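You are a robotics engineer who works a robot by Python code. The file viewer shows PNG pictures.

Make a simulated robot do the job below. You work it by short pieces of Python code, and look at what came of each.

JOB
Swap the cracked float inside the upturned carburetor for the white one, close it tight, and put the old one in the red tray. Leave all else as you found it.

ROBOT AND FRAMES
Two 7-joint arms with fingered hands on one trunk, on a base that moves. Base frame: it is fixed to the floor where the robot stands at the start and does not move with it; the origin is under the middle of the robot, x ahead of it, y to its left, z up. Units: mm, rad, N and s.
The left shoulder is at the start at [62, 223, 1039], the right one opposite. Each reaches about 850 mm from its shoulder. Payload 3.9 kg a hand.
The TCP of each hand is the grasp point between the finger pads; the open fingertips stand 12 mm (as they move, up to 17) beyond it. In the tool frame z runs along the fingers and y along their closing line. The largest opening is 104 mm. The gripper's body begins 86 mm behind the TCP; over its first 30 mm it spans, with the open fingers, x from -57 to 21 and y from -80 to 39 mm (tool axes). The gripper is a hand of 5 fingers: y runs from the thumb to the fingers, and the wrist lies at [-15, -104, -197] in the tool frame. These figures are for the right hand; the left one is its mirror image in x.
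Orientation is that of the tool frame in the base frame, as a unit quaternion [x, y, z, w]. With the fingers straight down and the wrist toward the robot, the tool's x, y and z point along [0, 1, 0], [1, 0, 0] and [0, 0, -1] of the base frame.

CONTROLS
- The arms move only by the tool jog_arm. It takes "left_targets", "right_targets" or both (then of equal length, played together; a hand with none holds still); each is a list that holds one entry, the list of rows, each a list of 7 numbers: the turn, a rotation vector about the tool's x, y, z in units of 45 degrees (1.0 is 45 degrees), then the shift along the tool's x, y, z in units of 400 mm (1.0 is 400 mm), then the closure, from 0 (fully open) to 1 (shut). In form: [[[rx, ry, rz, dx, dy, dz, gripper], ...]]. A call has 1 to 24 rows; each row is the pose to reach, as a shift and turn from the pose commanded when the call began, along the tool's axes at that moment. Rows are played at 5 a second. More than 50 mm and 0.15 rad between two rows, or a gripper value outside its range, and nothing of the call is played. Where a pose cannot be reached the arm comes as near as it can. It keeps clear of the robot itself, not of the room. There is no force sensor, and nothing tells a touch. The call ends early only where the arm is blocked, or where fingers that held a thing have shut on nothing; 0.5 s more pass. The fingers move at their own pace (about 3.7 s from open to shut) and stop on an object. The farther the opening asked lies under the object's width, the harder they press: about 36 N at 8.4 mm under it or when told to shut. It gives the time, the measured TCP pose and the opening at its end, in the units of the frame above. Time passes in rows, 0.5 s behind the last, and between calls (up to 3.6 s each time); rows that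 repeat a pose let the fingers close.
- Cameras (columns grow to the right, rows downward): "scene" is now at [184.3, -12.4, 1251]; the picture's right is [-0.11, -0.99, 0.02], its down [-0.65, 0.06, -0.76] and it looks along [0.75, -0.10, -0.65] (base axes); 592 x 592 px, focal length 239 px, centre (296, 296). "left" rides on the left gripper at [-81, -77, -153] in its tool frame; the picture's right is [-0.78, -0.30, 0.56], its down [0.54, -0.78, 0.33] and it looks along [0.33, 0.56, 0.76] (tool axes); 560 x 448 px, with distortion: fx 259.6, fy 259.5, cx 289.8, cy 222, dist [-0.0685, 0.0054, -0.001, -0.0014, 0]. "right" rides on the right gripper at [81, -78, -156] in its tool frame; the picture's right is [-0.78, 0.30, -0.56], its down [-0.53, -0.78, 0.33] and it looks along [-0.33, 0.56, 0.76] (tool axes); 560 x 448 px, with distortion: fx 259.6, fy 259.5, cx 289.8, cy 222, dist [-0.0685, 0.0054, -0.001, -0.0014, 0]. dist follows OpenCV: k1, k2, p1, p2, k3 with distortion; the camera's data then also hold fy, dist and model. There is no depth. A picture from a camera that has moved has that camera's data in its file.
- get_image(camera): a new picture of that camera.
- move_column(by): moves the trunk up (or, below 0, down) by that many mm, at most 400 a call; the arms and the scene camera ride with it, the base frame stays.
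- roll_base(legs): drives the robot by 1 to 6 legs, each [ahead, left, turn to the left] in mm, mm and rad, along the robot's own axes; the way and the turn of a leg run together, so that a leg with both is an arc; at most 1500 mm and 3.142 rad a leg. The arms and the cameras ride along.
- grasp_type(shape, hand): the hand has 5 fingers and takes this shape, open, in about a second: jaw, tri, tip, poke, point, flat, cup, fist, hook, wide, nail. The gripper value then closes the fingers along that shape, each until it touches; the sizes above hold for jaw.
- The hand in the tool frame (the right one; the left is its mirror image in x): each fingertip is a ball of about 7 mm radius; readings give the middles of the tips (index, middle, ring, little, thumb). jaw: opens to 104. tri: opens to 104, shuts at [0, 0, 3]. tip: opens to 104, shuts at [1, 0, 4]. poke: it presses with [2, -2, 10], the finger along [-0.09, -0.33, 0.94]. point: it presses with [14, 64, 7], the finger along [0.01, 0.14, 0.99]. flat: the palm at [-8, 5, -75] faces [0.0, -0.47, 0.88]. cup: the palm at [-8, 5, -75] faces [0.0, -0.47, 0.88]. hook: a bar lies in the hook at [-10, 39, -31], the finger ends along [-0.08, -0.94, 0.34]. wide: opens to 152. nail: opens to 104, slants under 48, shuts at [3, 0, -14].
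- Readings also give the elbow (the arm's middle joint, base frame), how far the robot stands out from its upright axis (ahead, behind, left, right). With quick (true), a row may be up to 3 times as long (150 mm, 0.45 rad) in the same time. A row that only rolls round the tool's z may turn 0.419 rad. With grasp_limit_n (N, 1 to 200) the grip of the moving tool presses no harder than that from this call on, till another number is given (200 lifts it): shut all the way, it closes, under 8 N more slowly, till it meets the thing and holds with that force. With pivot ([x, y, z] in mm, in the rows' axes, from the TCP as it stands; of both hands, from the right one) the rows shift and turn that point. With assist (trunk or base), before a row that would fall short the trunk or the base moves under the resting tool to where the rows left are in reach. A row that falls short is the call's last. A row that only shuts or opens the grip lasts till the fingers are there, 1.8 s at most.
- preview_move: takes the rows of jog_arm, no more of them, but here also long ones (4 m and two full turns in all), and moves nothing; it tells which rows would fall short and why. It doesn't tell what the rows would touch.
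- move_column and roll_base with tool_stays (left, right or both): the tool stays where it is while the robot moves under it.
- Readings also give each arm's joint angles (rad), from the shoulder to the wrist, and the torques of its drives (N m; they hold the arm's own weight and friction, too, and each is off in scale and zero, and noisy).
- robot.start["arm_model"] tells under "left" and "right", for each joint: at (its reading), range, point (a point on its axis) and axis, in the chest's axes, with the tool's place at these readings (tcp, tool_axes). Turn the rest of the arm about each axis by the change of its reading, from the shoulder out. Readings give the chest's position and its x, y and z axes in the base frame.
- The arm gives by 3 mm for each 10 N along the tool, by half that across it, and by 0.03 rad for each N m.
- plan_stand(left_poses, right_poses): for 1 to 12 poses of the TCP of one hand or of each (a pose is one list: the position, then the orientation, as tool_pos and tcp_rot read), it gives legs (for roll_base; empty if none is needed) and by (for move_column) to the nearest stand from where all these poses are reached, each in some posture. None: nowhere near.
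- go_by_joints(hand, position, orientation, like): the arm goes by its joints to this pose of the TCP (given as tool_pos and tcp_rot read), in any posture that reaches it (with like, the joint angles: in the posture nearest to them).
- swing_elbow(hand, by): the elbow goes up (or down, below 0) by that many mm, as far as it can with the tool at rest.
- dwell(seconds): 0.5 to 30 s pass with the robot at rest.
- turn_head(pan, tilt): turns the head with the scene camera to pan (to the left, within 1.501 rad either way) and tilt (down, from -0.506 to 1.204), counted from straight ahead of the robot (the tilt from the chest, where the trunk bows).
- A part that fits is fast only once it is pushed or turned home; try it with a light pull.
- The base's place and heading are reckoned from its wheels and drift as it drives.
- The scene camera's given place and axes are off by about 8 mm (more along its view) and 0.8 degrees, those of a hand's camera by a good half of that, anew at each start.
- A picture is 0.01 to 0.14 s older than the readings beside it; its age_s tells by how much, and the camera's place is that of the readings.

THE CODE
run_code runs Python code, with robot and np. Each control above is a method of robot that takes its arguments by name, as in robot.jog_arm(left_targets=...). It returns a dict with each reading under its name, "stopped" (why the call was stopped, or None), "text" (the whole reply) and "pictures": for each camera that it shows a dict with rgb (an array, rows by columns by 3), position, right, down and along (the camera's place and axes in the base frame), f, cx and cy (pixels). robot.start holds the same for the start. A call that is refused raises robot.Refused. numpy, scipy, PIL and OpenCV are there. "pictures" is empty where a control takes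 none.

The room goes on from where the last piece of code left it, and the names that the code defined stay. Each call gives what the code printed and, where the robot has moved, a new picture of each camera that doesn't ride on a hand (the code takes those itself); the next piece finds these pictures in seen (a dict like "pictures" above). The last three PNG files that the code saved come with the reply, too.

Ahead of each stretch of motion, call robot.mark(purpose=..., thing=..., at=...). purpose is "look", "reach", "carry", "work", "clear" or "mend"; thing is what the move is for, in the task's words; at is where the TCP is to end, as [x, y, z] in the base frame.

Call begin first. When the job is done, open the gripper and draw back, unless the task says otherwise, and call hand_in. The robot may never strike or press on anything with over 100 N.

Request:
begin()

```text
The code runs in /workdir/runs/start0.
time_s: 0.0
left_tool_pos: [592.9, 124.3, 1150.2]
left_tcp_rot: [0.707, 0.708, 0.0, -0.001]
left_width: 103.6
left_shape: jaw
left_fingertips: [[-5.8, 58.1, 2.8], [11.1, 58.7, 3.6], [28.3, 60.1, 0.6], [43.5, 56.8, -18.6], [-0.4, -59.3, 2.3]]
left_joint angles: [1.965, 0.288, -0.791, 1.276, 0.927, -1.997, 0.675]
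left_joint torques: [16.41, -0.53, 4.47, -0.28, -0.57, 0.49, -0.14]
left_elbow: [371.4, 304.5, 1120.7]
right_tool_pos: [426.5, -252.7, 1166.3]
right_tcp_rot: [0.707, 0.707, -0.001, 0.0]
right_width: 103.7
right_shape: jaw
right_fingertips: [[5.8, 57.9, 3.2], [-10.4, 57.9, 3.5], [-27.6, 59.1, 0.2], [-43.3, 56.9, -19.5], [-0.4, -58.5, 2.1]]
right_joint angles: [2.241, 0.897, -1.016, 1.826, -1.56, 2.012, -2.238]
right_joint torques: [11.55, -2.22, 3.79, -3.52, -0.56, -0.43, -0.08]
right_elbow: [250.4, -468.3, 1149.8]
trunk travel left (down, up): [-165.0, 226.0]
robot x, y, heading: [-2.9, 0.5, 0.006]
stands out: [668.0, 427.0, 381.0, 548.0]
chest position: [25.9, -0.5, 1045.9]
chest axes: [[0.9829, 0.0002, -0.1841], [0.0, 1.0, 0.0009], [0.1841, -0.0009, 0.9829]]
head pan, tilt: [-0.115, 0.529]
at 0 s; pictures: scene
```

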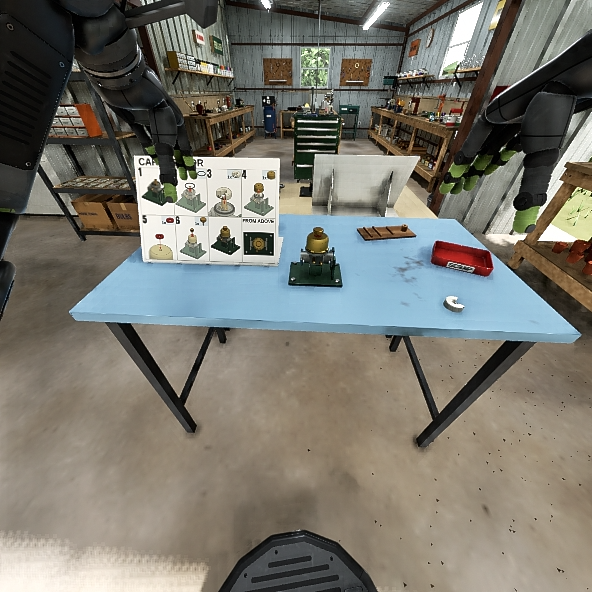

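```python
from PIL import Image
import json
print(robot.start.keys())
print(robot.start['arm_model'])
def save(p,name,box=None,s=1):
    im=Image.fromarray(p['rgb'] if isinstance(p,dict) else p)
    if box: im=im.crop(box)
    if s!=1: im=im.resize((int(im.width*s),int(im.height*s)),Image.LANCZOS)
    im.save(name)
r=robot.get_image(camera='scene'); sc=r['pictures']['scene']
print({k:v for k,v in sc.items() if k!='rgb'})
save(sc,'a.png',(125,145,295,275),6)
l=robot.get_image(camera='left')['pictures']['left']
rr=robot.get_image(camera='right')['pictures']['right']
print({k:v for k,v in l.items() if k!='rgb'})
save(l,'l.png',s=2);save(rr,'r.png',s=2)
```

```text
dict_keys(['stopped', 'text', 'time_s', 'left_tool_pos', 'left_tcp_rot', 'left_width', 'left_shape', 'left_fingertips', 'left_joint angles', 'left_joint torques', 'left_elbow', 'right_tool_pos', 'right_tcp_rot', 'right_width', 'right_shape', 'right_fingertips', 'right_joint angles', 'right_joint torques', 'right_elbow', 'trunk travel left (down, up)', 'robot x, y, heading', 'stands out', 'chest position', 'chest axes', 'head pan, tilt', 'pictures', 'arm_model'])
{'left': {'at': [1.96542, 0.28868, -0.79029, 1.27636, 0.92729, -1.99613, 0.67614], 'range': [[-1.15192, 2.96706], [-0.40143, 2.56563], [-2.56563, 2.56563], [0.03491, 2.51327], [-2.86234, 2.86234], [-2.00713, 2.00713], [-3.00197, 3.00197]], 'point': [[37.6, 154.4, 0.2], [37.6, 224.0, 0.1], [124.5, 251.9, 36.5], [325.5, 303.7, 136.0], [359.8, 258.0, 216.6], [395.8, 141.1, 381.9], [436.4, 141.1, 344.9]], 'axis': [[-0.0002, -1.0, 0.0009], [-0.3866, 0.0008, 0.9223], [-0.8841, -0.2849, -0.3703], [0.4593, -0.675, -0.5774], [-0.1747, 0.5686, -0.8038], [-0.4211, -0.7811, -0.4611], [-0.7387, 0.0004, 0.674]], 'slides': [False, False, False, False, False, False, False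], 'tcp': [534.8, 126.0, 207.3], 'tool_axes': [[-0.0009, 1.0, -0.0015], [0.9829, 0.0012, 0.1843], [0.1843, -0.0013, -0.9829]]}, 'right': {'at': [2.24135, 0.8964, -1.01561, 1.82579, -1.5612, 2.01202, -2.23821], 'range': [[-1.15192, 2.96706], [-0.40143, 2.56563], [-2.56563, 2.56563], [0.03491, 2.51327], [-2.86234, 2.86234], [-2.00713, 2.00713], [-3.00197, 3.00197]], 'point': [[37.5, -152.6, 0.4], [37.5, -222.1, 0.5], [85.5, -298.9, 38.8], [201.3, -467.3, 144.7], [217.6, -410.9, 224.2], [230.3, -264.7, 368.2], [270.9, -264.8, 331.2]], 'axis': [[-0.0002, -1.0, 0.0009], [0.6232, -0.0008, -0.7821], [0.4882, -0.7808, 0.3898], [-0.8516, -0.3286, 0.4083], [0.0614, 0.7111, 0.7004], [-0.5287, 0.6184, -0.5814], [0.7393, -0.001, -0.6734]], 'slides': [False, False, False, False, False, False, False], 'tcp': [369.4, -250.0, 193.7], 'tool_axes': [[0.0003, 1.0, -0.0012], [0.9827, 0.0, 0.1852], [0.1852, -0.0012, -0.9827]]}}
{'position': array([ 184.3,  -12.4, 1251. ]), 'right': array([-0.1125, -0.9934,  0.0202]), 'down': array([-0.6513,  0.0584, -0.7565]), 'along': array([ 0.7504, -0.0983, -0.6536]), 'f': 239.2, 'cx': 296.0, 'cy': 296.0, 'age_s': 0.029}
{'position': array([ 515.4,   42.8, 1302.9]), 'right': array([-0.2966, -0.7755, -0.5574]), 'down': array([-0.7781,  0.5346, -0.3296]), 'along': array([ 0.5536,  0.336 , -0.7619]), 'f': 259.6, 'cx': 289.8, 'cy': 222.0, 'fy': 259.5, 'dist': array([-0.0685,  0.0054, -0.001 , -0.0014,  0.    ]), 'model': 'radial', 'age_s': 0.03}
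at 0 s; pictures: a.png, l.png, r.png
```

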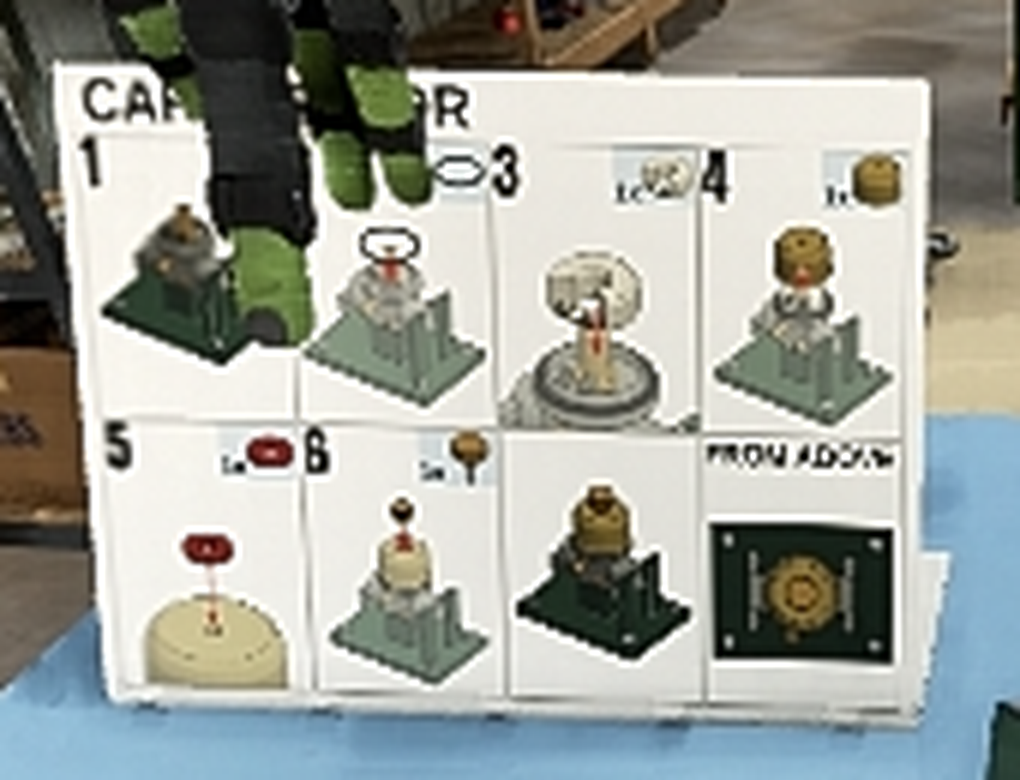

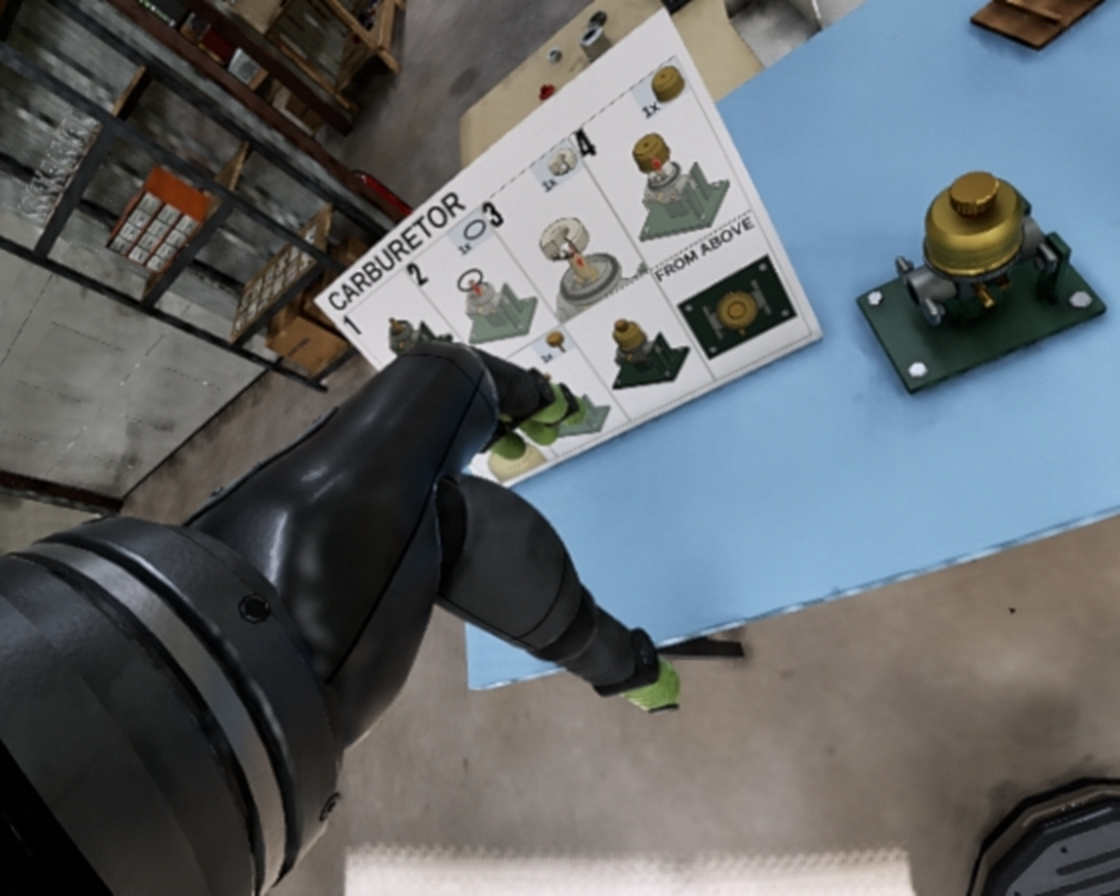

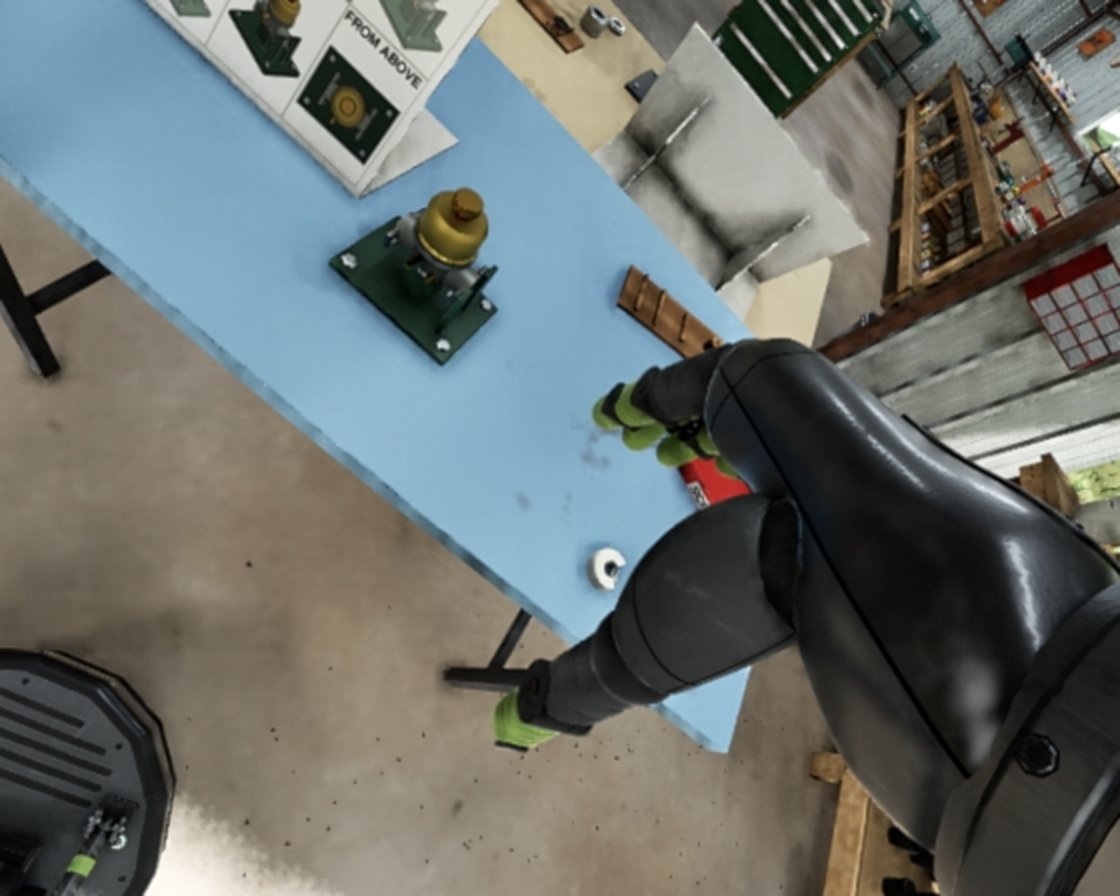

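```python
save(sc,'a.png',(270,205,520,335),5)
save(l,'l.png',(150,0,420,250),5);save(l,'r.png',(410,60,560,210),7)
```

```text
at 0 s; pictures: a.png, l.png, r.png
```

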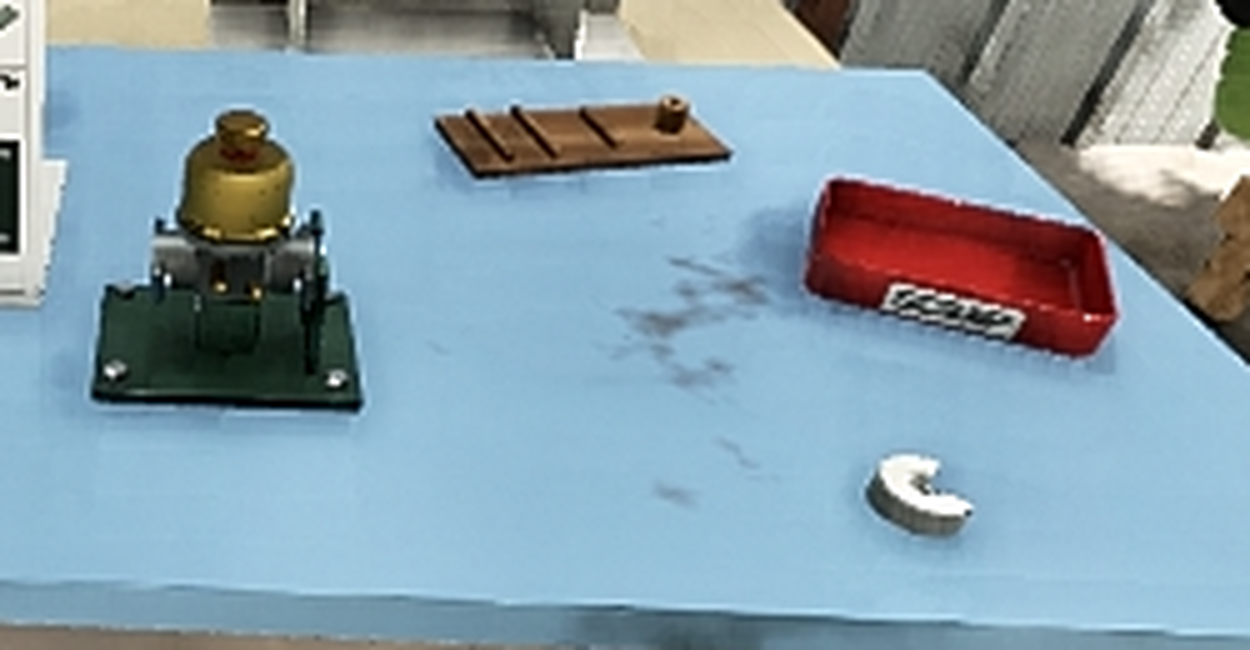

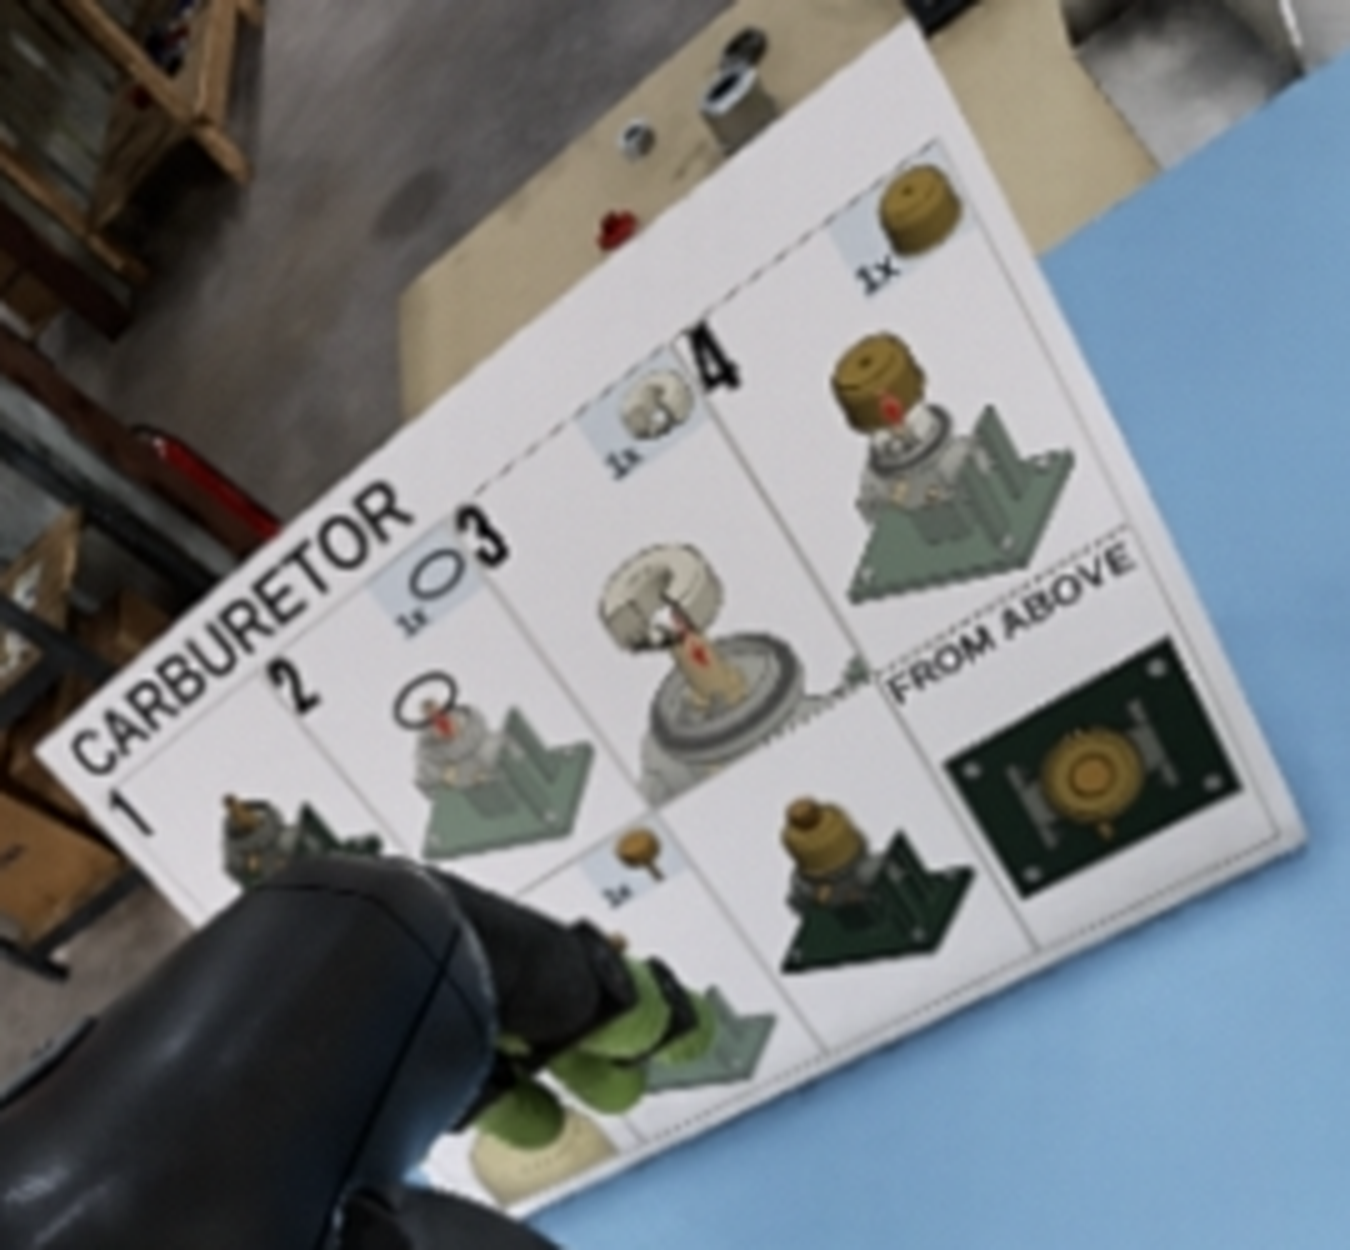

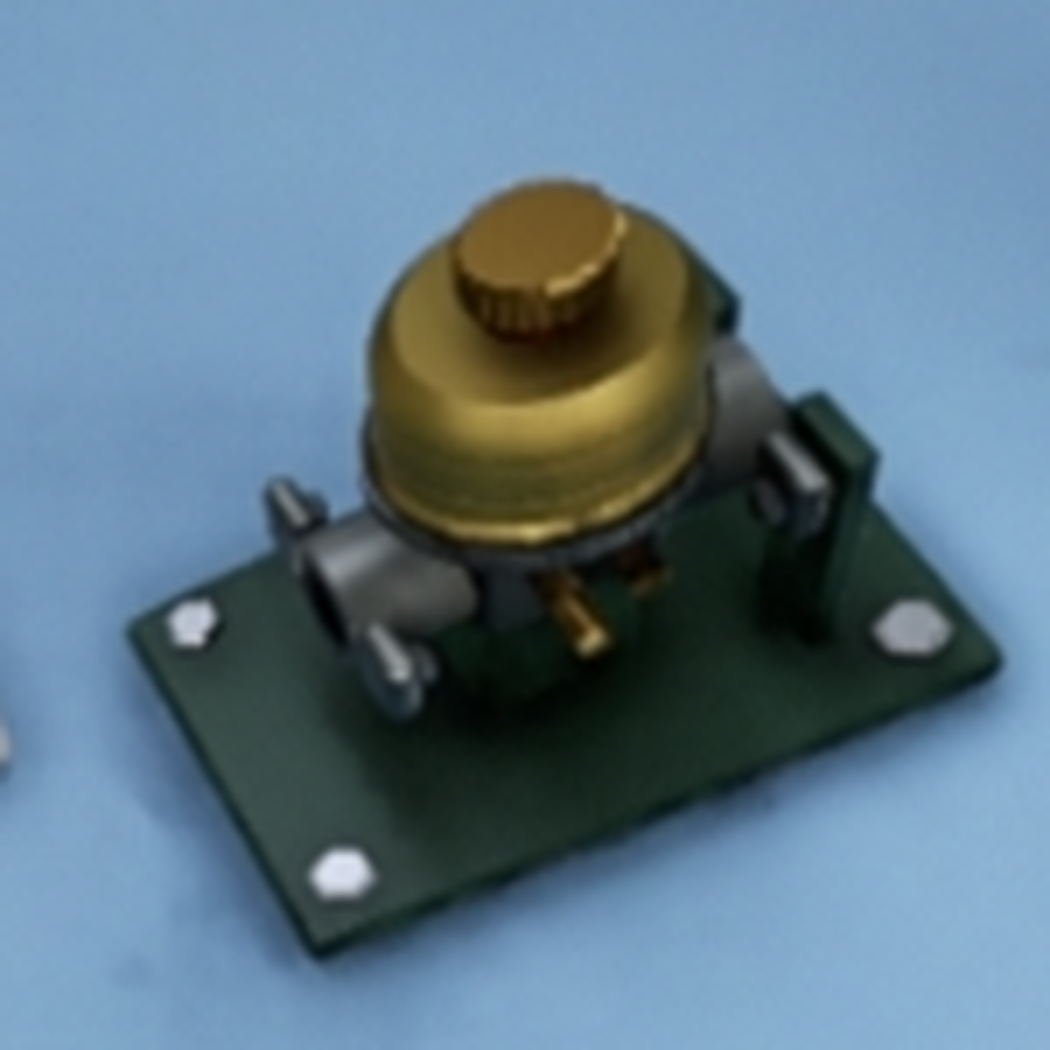

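```python
import cv2
from scipy.spatial.transform import Rotation as Rot
from scipy.optimize import least_squares
def camR(p): return np.stack([p['right'],p['down'],p['along']],1)
def camK(p): return np.array([[p['f'],0,p['cx']],[0,p.get('fy',p['f']),p['cy']],[0,0,1.]])
def camD(p): return np.array(p.get('dist',np.zeros(5)),float)
def ray(p,uv):
    n=cv2.undistortPointsIter(np.array([[uv]],float),camK(p),camD(p),None,None,(3,50,1e-9))[0,0]
    d=camR(p)@np.array([n[0],n[1],1.]); return np.array(p['position'],float),d/np.linalg.norm(d)
def proj(p,X):
    X=np.atleast_2d(np.array(X,float)); c=(X-p['position'])@np.linalg.inv(camR(p)).T
    return cv2.projectPoints(c,np.zeros(3),np.zeros(3),camK(p),camD(p))[0][:,0]
def onz(p,uv,z):
    o,d=ray(p,uv); return o+d*(z-o[2])/d[2]
def tri(*obs):
    A=np.zeros((3,3));b=np.zeros(3);rs=[ray(p,uv) for p,uv in obs]
    for o,d in rs:
        M=np.eye(3)-np.outer(d,d);A+=M;b+=M@o
    X=np.linalg.solve(A,b)
    return X.round(1),[round(float(np.linalg.norm(np.cross(X-o,d))),1) for o,d in rs]
np.set_printoptions(suppress=True,precision=3)
sc0,l0,r0=sc,l,rr
print('knob',tri((l0,(410+540/7,60+236/7)),(r0,(233.5,100.5)),(sc0,(270+242/5,205+122/5))))
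print('knob',tri((l0,(410+540/7,60+236/7)),(r0,(233.5,100.5))))
print('boltFL',tri((l0,(410+342/7,60+872/7)),(r0,(174,130)),(sc0,(270+115/5,205+369/5))))
print('boltFR',tri((l0,(410+912/7,60+628/7)),(r0,(221.5,172.3)),(sc0,(270+337/5,205+379/5))))
print('cornerFL',tri((l0,(410+320/7,60+958/7)),(r0,(165,132.5)),(sc0,(270+92/5,205+402/5))))
print('float',tri((r0,(303.5,284)),(sc0,(270+920/5,205+485/5))))
save(r0,'r.png',(150,80,390,310),5)
save(sc0,'a.png',(345,210,435,250),12)
```

```text
knob (array([ 734.2, -131.7,  991.1]), [2.8, 5.8, 5.2])
knob (array([ 731.2, -128.4,  996.8]), [3.2, 3.2])
boltFL (array([704.8, -65.9, 864.5]), [1.5, 5.1, 5.9])
boltFR (array([ 686.6, -185.8,  861.6]), [3.5, 4.6, 4.5])
cornerFL (array([696.3, -53.2, 849.9]), [1.7, 5.8, 5.8])
float (array([ 565.5, -449.8,  869.2]), [1.5, 1.5])
at 0 s; pictures: r.png, a.png
```

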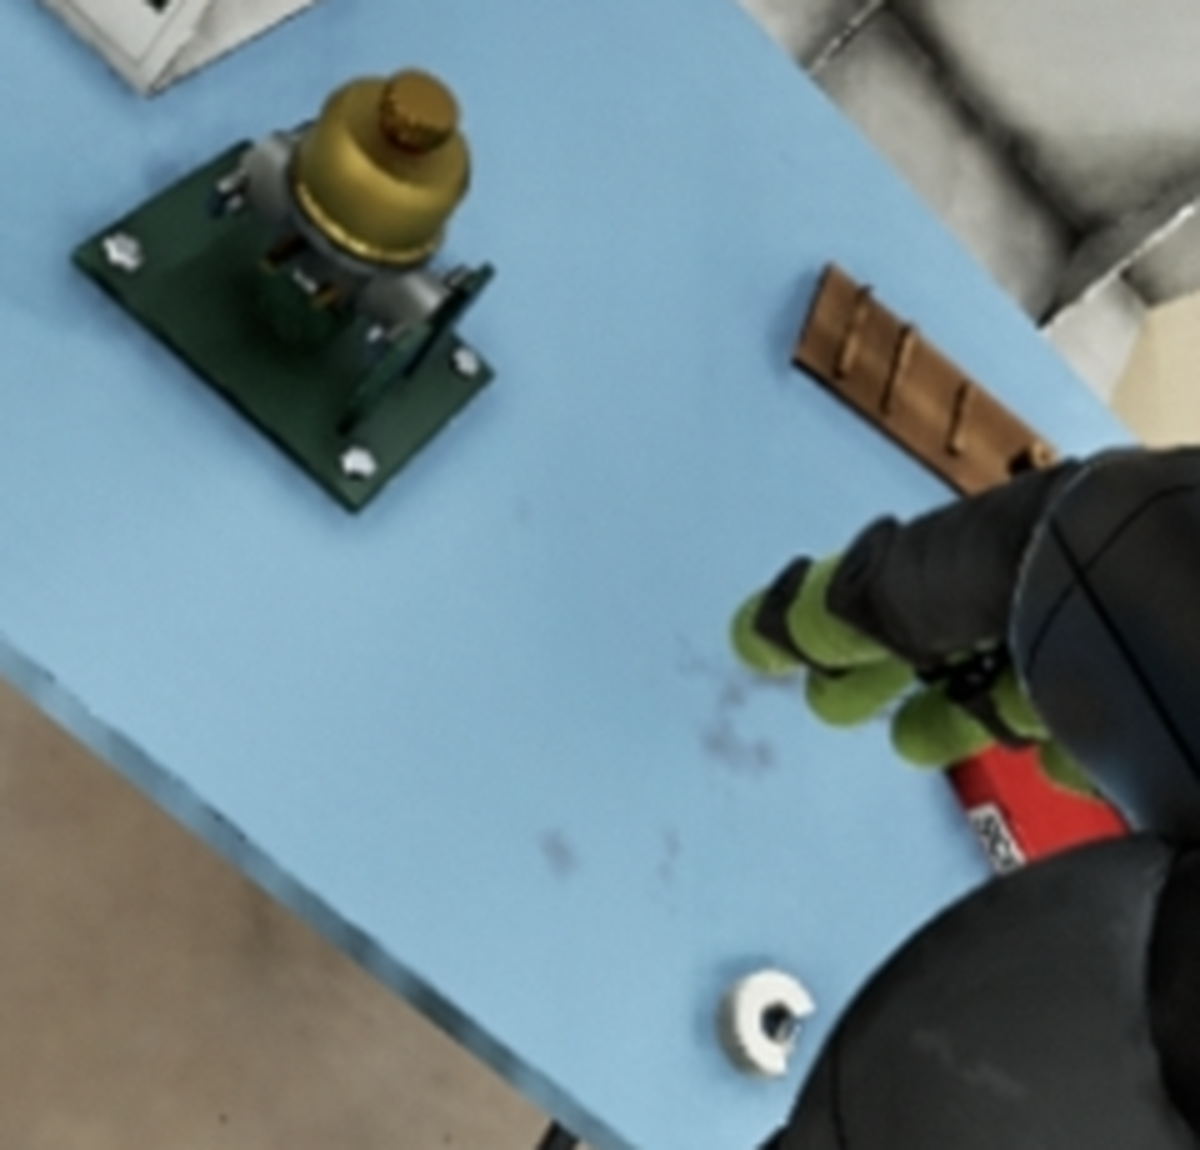

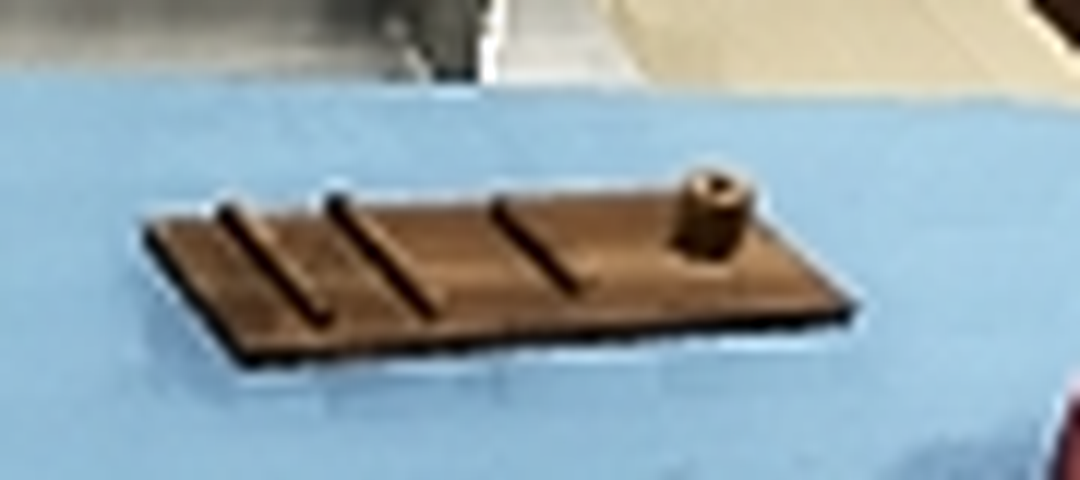

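```python
for n,uv,z in [('board FL',(345+243/12,210+360/12),855),('board FR',(345+855/12,210+312/12),855),('board BL',(345+145/12,210+225/12),855),('sleeve top',(345+716/12,210+184/12),878),('sleeve bot',(345+706/12,210+246/12),857),
 ('rib1a',(345+228/12,210+208/12),862),('rib1b',(345+328/12,210+315/12),862),('rib2a',(345+338/12,210+200/12),862),('rib2b',(345+438/12,210+305/12),862),('rib3a',(345+503/12,210+203/12),862),('rib3b',(345+582/12,210+285/12),862),
 ('tray a',(270+832/5,205+180/5),885),('tray b',(270+1102/5,205+232/5),885),('tray c',(270+1112/5,205+320/5),885),('tray d',(270+808/5,205+258/5),885),
 ('tabFL',(70,312),850),('tabFR',(581,336),850),('tabBR',(455,219),850),('legL',(192,432),0),('legR',(421,444),0),('sign R',(278,265),850),('sign L',(143,263),850)]:
    print(n,onz(sc0,uv,z).round(0))
print(tri((r0,(150+795/5,80+360/5)),(sc0,(345+243/12,210+360/12))))
print(tri((r0,(150+1040/5,80+453/5)),(sc0,(345+716/12,210+184/12))))
print('signtopR',tri((l0,(333,6)),(sc0,(125+930/6,145+83/6))))
print('signtopL',tri((l0,(157,150)),(sc0,(125+55/6,145+65/6))))
# sizes
o=l0['position']; 
for n,a,b,z in [('knob',(410+452/7,60+262/7),(410+627/7,60+212/7),996),('bowl',(410+366/7,60+400/7),(410+712/7,60+330/7),960)]:
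    print(n,np.linalg.norm(onz(l0,a,z)-onz(l0,b,z)))
print(np.linalg.norm(onz(r0,(150+765/5,80+968/5),868)-onz(r0,(150+775/5,80+1075/5),868)))
```

```text
board FL [ 917. -349.  855.]
board FR [ 933. -547.  855.]
board BL [1007. -347.  855.]
sleeve top [ 974. -515.  878.]
sleeve bot [ 975. -519.  857.]
rib1a [1002. -371.  862.]
rib1b [ 929. -377.  862.]
rib2a [1005. -409.  862.]
rib2b [ 933. -413.  862.]
rib3a [ 999. -461.  862.]
rib3b [ 942. -462.  862.]
tray a [ 837. -556.  885.]
tray b [ 760. -689.  885.]
tray c [ 670. -623.  885.]
tray d [ 746. -487.  885.]
tabFL [635. 456. 850.]
tabFR [ 453. -687.  850.]
tabBR [1079. -798.  850.]
legL [676. 408.   0.]
legR [ 509. -667.    0.]
sign R [791. -35. 850.]
sign L [835. 365. 850.]
(array([ 953.8, -362.7,  837. ]), [3.1, 3.1])
(array([1011.1, -535.8,  861.8]), [1.9, 1.9])
signtopR (array([ 929.2,  -53.3, 1104.1]), [2.5, 2.5])
signtopL (array([1020.8,  362.4, 1096.8]), [1.4, 1.4])
knob 26.49076020557227
bowl 56.29896590775453
45.979768159633664
at 0 s; pictures: none, as the robot has not moved
```

```python
AM=robot.start['arm_model']
def rodr(a,t):
    K=np.array([[0,-a[2],a[1]],[a[2],0,-a[0]],[-a[1],a[0],0]]);return np.eye(3)+np.sin(t)*K+(1-np.cos(t))*K@K
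MM={h:dict(at=np.array(AM[h]['at']),rg=np.array(AM[h]['range']),pt=np.array(AM[h]['point']),ax=np.array(AM[h]['axis'])/np.linalg.norm(AM[h]['axis'],axis=1)[:,None],tcp=np.array(AM[h]['tcp']),R=Rot.from_matrix(np.array(AM[h]['tool_axes']).T).as_matrix()) for h in AM}
def fk(h,q):
    m=MM[h];R=np.eye(3);t=np.zeros(3);P=[];A=[]
    for i in range(7):
        P.append(R@m['pt'][i]+t);A.append(R@m['ax'][i])
        Ri=rodr(m['ax'][i],q[i]-m['at'][i]);ti=m['pt'][i]-Ri@m['pt'][i]
        t=R@ti+t;R=R@Ri
    p=R@m['tcp']+t;P=np.array(P);A=np.array(A)
    J=np.vstack([np.cross(A,p-P).T/300,A.T])
    return p,R@m['R'],J,P
def ik(h,p,R,q,it=40,mar=0.05):
    m=MM[h];q=q.copy();lo=m['rg'][:,0]+mar;hi=m['rg'][:,1]-mar;mid=(lo+hi)/2;hw=(hi-lo)/2
    for k in range(it):
        pp,RR,J,P=fk(h,q)
        e=np.r_[(p-pp)/300,Rot.from_matrix(R@RR.T).as_rotvec()]
        if np.linalg.norm(e)<2e-3 and k>3: return q,True
        Ji=J.T@np.linalg.inv(J@J.T+1e-3*np.eye(6))
        g=-((q-mid)/hw)**5*0.15*(k<it-10)
        dq=Ji@e+(np.eye(7)-Ji@J)@g
        n=np.abs(dq).max()
        if n>0.4:dq*=0.4/n
        q=np.clip(q+dq,lo,hi)
    return q,np.linalg.norm(e)<5e-3
R0=np.array([[0,1,0],[1,0,0],[0,0,-1.]])
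def Rz(a): return Rot.from_euler('z',a,degrees=True).as_matrix()
def Rd(a): return Rz(a)@R0
def yawrange(h,rel,pitch=0.1,y0=None):
    C=Rot.from_euler('y',pitch).as_matrix();p=C.T@np.array(rel,float)
    if y0 is None:y0=-40 if h=='left' else 30
    q0,ok=ik(h,p,C.T@Rd(y0),MM[h]['at'],120)
    if not ok:return None
    out=[]
    for s in(-1,1):
        q=q0;y=y0
        while abs(y-y0)<200:
            q2,ok=ik(h,p,C.T@Rd(y+s*10),q,25)
            if not ok or np.abs(q2-q).max()>0.9:break
            q=q2;y+=s*10
        out.append(y)
    return out
import time;t=time.time()
for dz in(-60,-170,-270):
  for dx in(380,450,520):
    print(dz,dx,[(dy,yawrange('left',(dx,dy,dz))) for dy in(0,100,200)])
print(time.time()-t)
print('base front',onz(sc0,(296,531),250),onz(sc0,(296,531),300), tri((sc0,(296,531)),(r0,(62,345))))
```

```text
-60 380 [(0, [-180, 100]), (100, [-170, 110]), (200, [-160, 110])]
-60 450 [(0, [-160, 100]), (100, [-150, 120]), (200, [-140, 120])]
-60 520 [(0, [-140, 80]), (100, [-130, 100]), (200, [-120, 110])]
-170 380 [(0, [-240, 80]), (100, [-240, 80]), (200, [-240, -20])]
-170 450 [(0, [-180, 100]), (100, [-190, 100]), (200, [-180, 110])]
-170 520 [(0, [-150, 100]), (100, [-150, 120]), (200, [-150, 120])]
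-270 380 [(0, [-240, 60]), (100, [-240, 60]), (200, [-240, 80])]
-270 450 [(0, [-230, 90]), (100, [-230, 90]), (200, [-220, 90])]
-270 520 [(0, [-160, 110]), (100, [-170, 110]), (200, [-170, 120])]
1.5437164306640625
base front [263.513 -41.728 250.   ] [259.557 -40.263 300.   ] (array([263. , -57.1, 144.9]), [15.2, 15.2])
at 0 s; pictures: none, as the robot has not moved
```

```python
for up in (0,100,170):
  for (u,v) in((265,-113),(285,-113),(245,-113),(265,-60)):
    cz=1046+up
    print(up,u,v,'L',yawrange('left',(745-u,-13-v,990-cz)),'R carb',yawrange('right',(745-u,-13-v,955-cz)),'float',yawrange('right',(629-u,-356-v,865-cz)),'tray',yawrange('right',(837-u,-465-v,870-cz)),'bowlrest',yawrange('right',(720-u,-220-v,875-cz)))
```

```text
0 265 -113 L [-140, 110] R carb [-60, 60] float [30, 40] tray None bowlrest [-170, 50]
0 285 -113 L [-150, 120] R carb [-60, 60] float None tray None bowlrest [-170, 50]
0 245 -113 L [-140, 100] R carb [-60, 60] float [10, 40] tray None bowlrest [-170, 50]
0 265 -60 L [-150, 100] R carb [-80, 60] float [10, 30] tray None bowlrest [-170, 40]
100 265 -113 L [-170, 110] R carb [-60, 60] float [20, 40] tray None bowlrest [-170, 50]
100 285 -113 L [-180, 110] R carb [-60, 60] float [30, 40] tray None bowlrest [-170, 50]
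100 245 -113 L [-160, 110] R carb [-60, 60] float [-170, 40] tray None bowlrest [-170, 50]
100 265 -60 L [-170, 110] R carb [-100, 60] float [0, 30] tray None bowlrest [-170, 40]
170 265 -113 L [-190, 100] R carb [-60, 60] float [-170, 40] tray None bowlrest [-170, 50]
170 285 -113 L [-230, 90] R carb [-60, 70] float [10, 40] tray None bowlrest [-170, 60]
170 245 -113 L [-170, 110] R carb [-60, 60] float [-170, 40] tray None bowlrest [-170, 50]
170 265 -60 L [-180, 100] R carb [-110, 60] float [-170, 30] tray None bowlrest [-170, 50]
at 0 s; pictures: none, as the robot has not moved
```

```python
qRflip=MM['right']['at'].copy();qRflip[4]+=np.pi;qRflip[5]*=-1;qRflip[6]+=np.pi
print(fk('right',qRflip)[:2],fk('right',MM['right']['at'])[:2])
def yawrange(h,rel,pitch=0.1,y0=0,qs=None):
    C=Rot.from_euler('y',pitch).as_matrix();p=C.T@np.array(rel,float)
    q0,ok=ik(h,p,C.T@Rd(y0),MM[h]['at'] if qs is None else qs,120)
    if not ok:return None
    out=[]
    for s in(-1,1):
        q=q0;y=y0
        while abs(y-y0)<200:
            q2,ok=ik(h,p,C.T@Rd(y+s*10),q,40)
            if not ok or np.abs(q2-q).max()>0.9:break
            q=q2;y+=s*10
        out.append(y)
    return out
for qs in(None,qRflip):
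 for up in (0,100,170):
  for (u,v) in((265,-113),(265,-160)):
    cz=1046+up
    print(up,u,v,'R carb',yawrange('right',(745-u,-13-v,955-cz),qs=qs),'float',yawrange('right',(629-u,-356-v,865-cz),qs=qs),'tray',yawrange('right',(837-u,-465-v,870-cz),qs=qs,y0=-20),'bowlrest',yawrange('right',(720-u,-220-v,875-cz),qs=qs))
```

```text
(array([ 369.264, -249.956,  193.72 ]), array([[ 0.   ,  0.983,  0.185],
       [ 1.   , -0.   , -0.001],
       [-0.001,  0.185, -0.983]])) (array([ 369.4, -250. ,  193.7]), array([[ 0.   ,  0.983,  0.185],
       [ 1.   , -0.   , -0.001],
       [-0.001,  0.185, -0.983]]))
0 265 -113 R carb [-60, 60] float None tray [-130, 10] bowlrest [-200, 50]
0 265 -160 R carb [-30, 60] float None tray [-120, 20] bowlrest [-200, 60]
100 265 -113 R carb [-60, 60] float None tray [-140, 10] bowlrest [-200, 50]
100 265 -160 R carb [-30, 60] float None tray [-140, 20] bowlrest [-200, 60]
170 265 -113 R carb [-60, 60] float [-200, 40] tray [-140, 10] bowlrest [-200, 50]
170 265 -160 R carb [-30, 60] float [-200, 50] tray [-140, 20] bowlrest [-200, 60]
0 265 -113 R carb [-60, 150] float None tray [-120, 110] bowlrest [-100, 190]
0 265 -160 R carb [-40, 130] float None tray [-120, 110] bowlrest [-100, 180]
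100 265 -113 R carb [-60, 160] float None tray [-140, 110] bowlrest [-90, 200]
100 265 -160 R carb [-40, 140] float None tray [-140, 120] bowlrest [-90, 200]
170 265 -113 R carb [-70, 160] float [-80, 200] tray [-140, 100] bowlrest [-90, 200]
170 265 -160 R carb [-40, 140] float [-70, 200] tray [-140, 110] bowlrest [-90, 200]
at 0 s; pictures: none, as the robot has not moved
```

```python
def rect(p,c,z,half=40,s=10):
    # top view: up=+x, left=+y
    n=int(2*half*s);i,j=np.mgrid[0:n,0:n]
    X=np.stack([c[0]+half-(i+.5)/s,c[1]+half-(j+.5)/s,np.full(i.shape,float(z))],-1).reshape(-1,3)
    uv=proj(p,X).reshape(n,n,2).astype(np.float32)
    return cv2.remap(p['rgb'],uv[...,0],uv[...,1],cv2.INTER_CUBIC)
save(np.hstack([rect(r0,(565,-450),869,40,7),rect(sc0,(565,-450),869,40,7)]),'a.png')
# rectify sign
src=np.float32([[150+35/5,745/5],[150+905/5,22/5],[150+1305/5,845/5],[150+520/5,1210/5]])
dst=np.float32([[0,0],[1400,0],[1400,990],[0,990]])
save(cv2.warpPerspective(l0['rgb'],cv2.getPerspectiveTransform(src,dst),(1400,990),flags=cv2.INTER_LANCZOS4),'l.png')
```

```text
at 0 s; pictures: a.png, l.png
```

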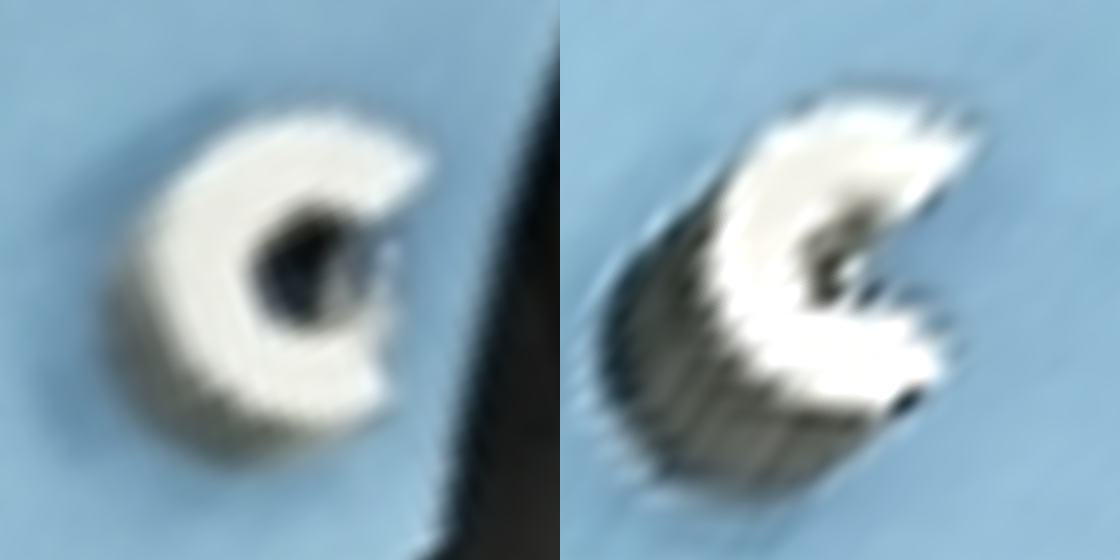

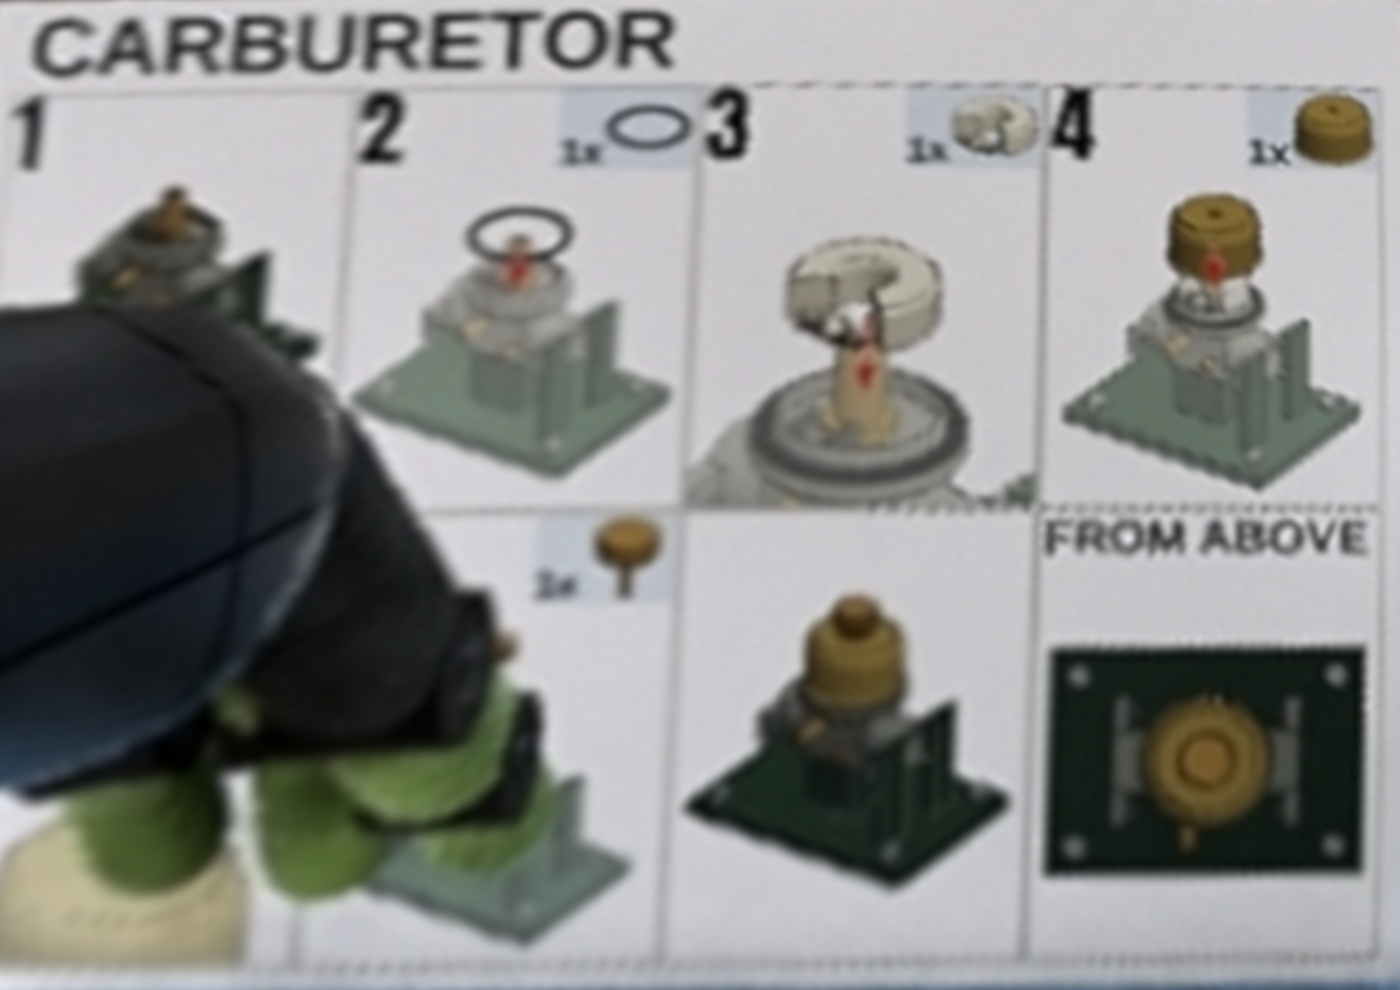

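```python
rng=np.random.default_rng(0)
def margin(h,rel,yaw,pitch,qs):
    C=Rot.from_euler('y',pitch).as_matrix()
    best=-1
    for mar in(0.02,0.12,0.25):
        q,ok=ik(h,C.T@np.array(rel,float),C.T@Rd(yaw),qs,60,mar)
        if not ok:break
        best=mar;qs=q
    return best
res=[];t=time.time()
for up,pitch in((100,0.13),(190,0.08)):
 for hd in(0,-10,-20,-30):
  for u in(200,230,260,290):
   for v in(-100,-50,0,50,100):
    def rel(P):return Rz(-hd)@(np.array(P,float)-[u,v,1046+up])
    qs=MM['right']['at']
    m=[margin('right',rel((837,-445,880)),-40-hd,pitch,qs)]
    if m[0]<0:continue
    m+=[margin('right',rel((745,-13,950)),-90-hd,pitch,qs),margin('right',rel((745,-13,1020)),-90-hd,pitch,qs),margin('right',rel((629,-356,865)),0-hd,pitch,qs),margin('right',rel((629,-356,930)),0-hd,pitch,qs)]
    if min(m)>0:print(up,hd,u,v,m,yawrange('left',rel((745,-13,990)),pitch,-40))
print(time.time()-t)
```

```text
100 0 200 0 [0.25, 0.12, 0.02, 0.25, 0.25] [-140, 80]
100 0 200 50 [0.25, 0.12, 0.12, 0.25, 0.25] [-130, 70]
100 0 200 100 [0.25, 0.25, 0.12, 0.25, 0.25] [-120, 40]
100 0 230 -50 [0.25, 0.02, 0.02, 0.12, 0.12] [-150, 110]
100 0 230 0 [0.25, 0.12, 0.12, 0.25, 0.12] [-150, 90]
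100 0 230 50 [0.25, 0.12, 0.12, 0.25, 0.25] [-150, 80]
100 0 230 100 [0.25, 0.25, 0.12, 0.25, 0.25] [-130, 50]
100 0 260 -50 [0.25, 0.12, 0.02, 0.02, 0.02] [-160, 110]
100 0 260 0 [0.25, 0.12, 0.12, 0.12, 0.12] [-160, 100]
100 0 260 50 [0.25, 0.25, 0.12, 0.25, 0.12] [-160, 90]
100 0 260 100 [0.25, 0.25, 0.25, 0.25, 0.25] [-150, 50]
100 0 290 0 [0.25, 0.25, 0.12, 0.02, 0.02] [-170, 100]
100 0 290 50 [0.25, 0.25, 0.25, 0.12, 0.12] [-170, 100]
100 0 290 100 [0.25, 0.25, 0.25, 0.25, 0.25] [-160, 60]
100 -10 200 50 [0.25, 0.12, 0.02, 0.25, 0.25] [-140, 90]
100 -10 200 100 [0.25, 0.12, 0.12, 0.25, 0.25] [-130, 80]
100 -10 230 0 [0.25, 0.02, 0.02, 0.25, 0.25] [-160, 120]
100 -10 230 50 [0.25, 0.12, 0.12, 0.25, 0.25] [-150, 100]
100 -10 230 100 [0.25, 0.25, 0.12, 0.25, 0.25] [-150, 90]
100 -10 260 0 [0.25, 0.02, 0.02, 0.25, 0.12] [-170, 110]
100 -10 260 50 [0.25, 0.12, 0.12, 0.25, 0.25] [-160, 110]
100 -10 260 100 [0.25, 0.25, 0.12, 0.25, 0.25] [-160, 90]
100 -10 290 0 [0.25, 0.12, 0.02, 0.12, 0.12] [-180, 100]
100 -10 290 50 [0.25, 0.12, 0.12, 0.25, 0.25] [-170, 100]
100 -10 290 100 [0.25, 0.25, 0.25, 0.25, 0.25] [-170, 110]
100 -20 230 100 [0.25, 0.02, 0.02, 0.25, 0.25] [-150, 110]
100 -20 260 50 [0.25, 0.02, 0.02, 0.25, 0.25] [-170, 110]
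100 -20 260 100 [0.25, 0.12, 0.12, 0.25, 0.25] [-160, 110]
100 -20 290 50 [0.25, 0.02, 0.02, 0.25, 0.25] [-180, 100]
100 -20 290 100 [0.25, 0.12, 0.12, 0.25, 0.25] [-170, 100]
190 0 200 -50 [0.25, 0.02, 0.02, 0.12, 0.25] [-150, 110]
190 0 200 0 [0.25, 0.12, 0.12, 0.25, 0.25] [-140, 90]
190 0 200 50 [0.25, 0.25, 0.12, 0.25, 0.25] [-130, 70]
190 0 200 100 [0.25, 0.25, 0.25, 0.25, 0.25] [-120, 40]
190 0 230 -50 [0.25, 0.02, 0.02, 0.12, 0.12] [-170, 110]
190 0 230 0 [0.25, 0.12, 0.12, 0.25, 0.25] [-160, 100]
190 0 230 50 [0.25, 0.25, 0.25, 0.25, 0.25] [-150, 80]
190 0 230 100 [0.25, 0.25, 0.25, 0.25, 0.25] [-130, 50]
190 0 260 -50 [0.25, 0.12, 0.12, 0.02, 0.12] [-180, 100]
190 0 260 0 [0.25, 0.25, 0.12, 0.12, 0.12] [-180, 100]
190 0 260 50 [0.25, 0.25, 0.25, 0.25, 0.25] [-170, 90]
190 0 260 100 [0.25, 0.25, 0.25, 0.25, 0.25] [-150, 60]
190 0 290 0 [0.25, 0.25, 0.25, 0.02, 0.12] [-200, 90]
190 0 290 50 [0.25, 0.25, 0.25, 0.12, 0.12] [-180, 100]
190 0 290 100 [0.25, 0.25, 0.25, 0.25, 0.25] [-170, 60]
190 -10 200 50 [0.25, 0.02, 0.12, 0.25, 0.25] [-150, 100]
190 -10 200 100 [0.25, 0.25, 0.12, 0.25, 0.25] [-130, 90]
190 -10 230 0 [0.25, 0.02, 0.02, 0.25, 0.25] [-170, 110]
190 -10 230 50 [0.25, 0.12, 0.12, 0.25, 0.25] [-160, 110]
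190 -10 230 100 [0.25, 0.25, 0.25, 0.25, 0.25] [-150, 90]
190 -10 260 0 [0.25, 0.02, 0.02, 0.25, 0.25] [-200, 100]
190 -10 260 50 [0.25, 0.12, 0.12, 0.25, 0.25] [-180, 100]
190 -10 260 100 [0.25, 0.25, 0.25, 0.25, 0.25] [-170, 110]
190 -10 290 0 [0.25, 0.12, 0.12, 0.25, 0.12] [-230, 90]
190 -10 290 50 [0.25, 0.12, 0.12, 0.25, 0.25] [-200, 90]
190 -10 290 100 [0.25, 0.25, 0.25, 0.25, 0.25] [-180, 100]
190 -20 260 100 [0.25, 0.12, 0.12, 0.25, 0.25] [-180, 100]
190 -20 290 50 [0.25, 0.02, 0.02, 0.25, 0.25] [-230, 90]
190 -20 290 100 [0.25, 0.12, 0.12, 0.25, 0.25] [-230, 90]
13.138542652130127
at 0 s; pictures: none, as the robot has not moved
```

```python
robot.mark(purpose='reach',thing='thumb screw of the carburetor',at=[733,-130,990])
S=robot.move_column(by=150);print(S['text'])
```

```text
time_s: 2.6
left_tool_pos: [593.0, 122.9, 1300.0]
left_tcp_rot: [0.707, 0.708, 0.001, -0.001]
left_width: 103.6
left_shape: jaw
left_fingertips: [[-5.8, 58.1, 2.8], [11.1, 58.7, 3.6], [28.3, 60.1, 0.6], [43.5, 56.8, -18.6], [-0.4, -59.3, 2.3]]
left_joint angles: [1.728, 0.138, -0.579, 1.082, 0.614, -1.963, 0.466]
left_joint torques: [17.85, 0.22, 3.45, 1.52, -0.42, 0.5, -0.17]
left_elbow: [337.3, 254.9, 1259.5]
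right_tool_pos: [426.6, -251.4, 1316.4]
right_tcp_rot: [0.707, 0.707, 0.001, 0.0]
right_width: 103.7
right_shape: jaw
right_fingertips: [[5.8, 57.9, 3.2], [-10.4, 57.9, 3.5], [-27.6, 59.1, 0.2], [-43.3, 56.9, -19.5], [-0.4, -58.5, 2.1]]
right_joint angles: [1.972, 0.838, -0.976, 1.735, -1.696, 1.981, -2.325]
right_joint torques: [13.47, -2.75, 4.72, -2.99, -0.52, -0.38, -0.05]
right_elbow: [226.0, -456.4, 1295.7]
trunk travel left (down, up): [-315.0, 76.0]
robot x, y, heading: [-2.9, 0.5, 0.006]
stands out: [668.0, 358.0, 331.0, 536.0]
chest position: [-20.9, -1.1, 1200.8]
chest axes: [[0.9997, 0.0, -0.0249], [0.0, 1.0, 0.0011], [0.0249, -0.0011, 0.9997]]
head pan, tilt: [-0.115, 0.529]
at 3 s; pictures: scene
```

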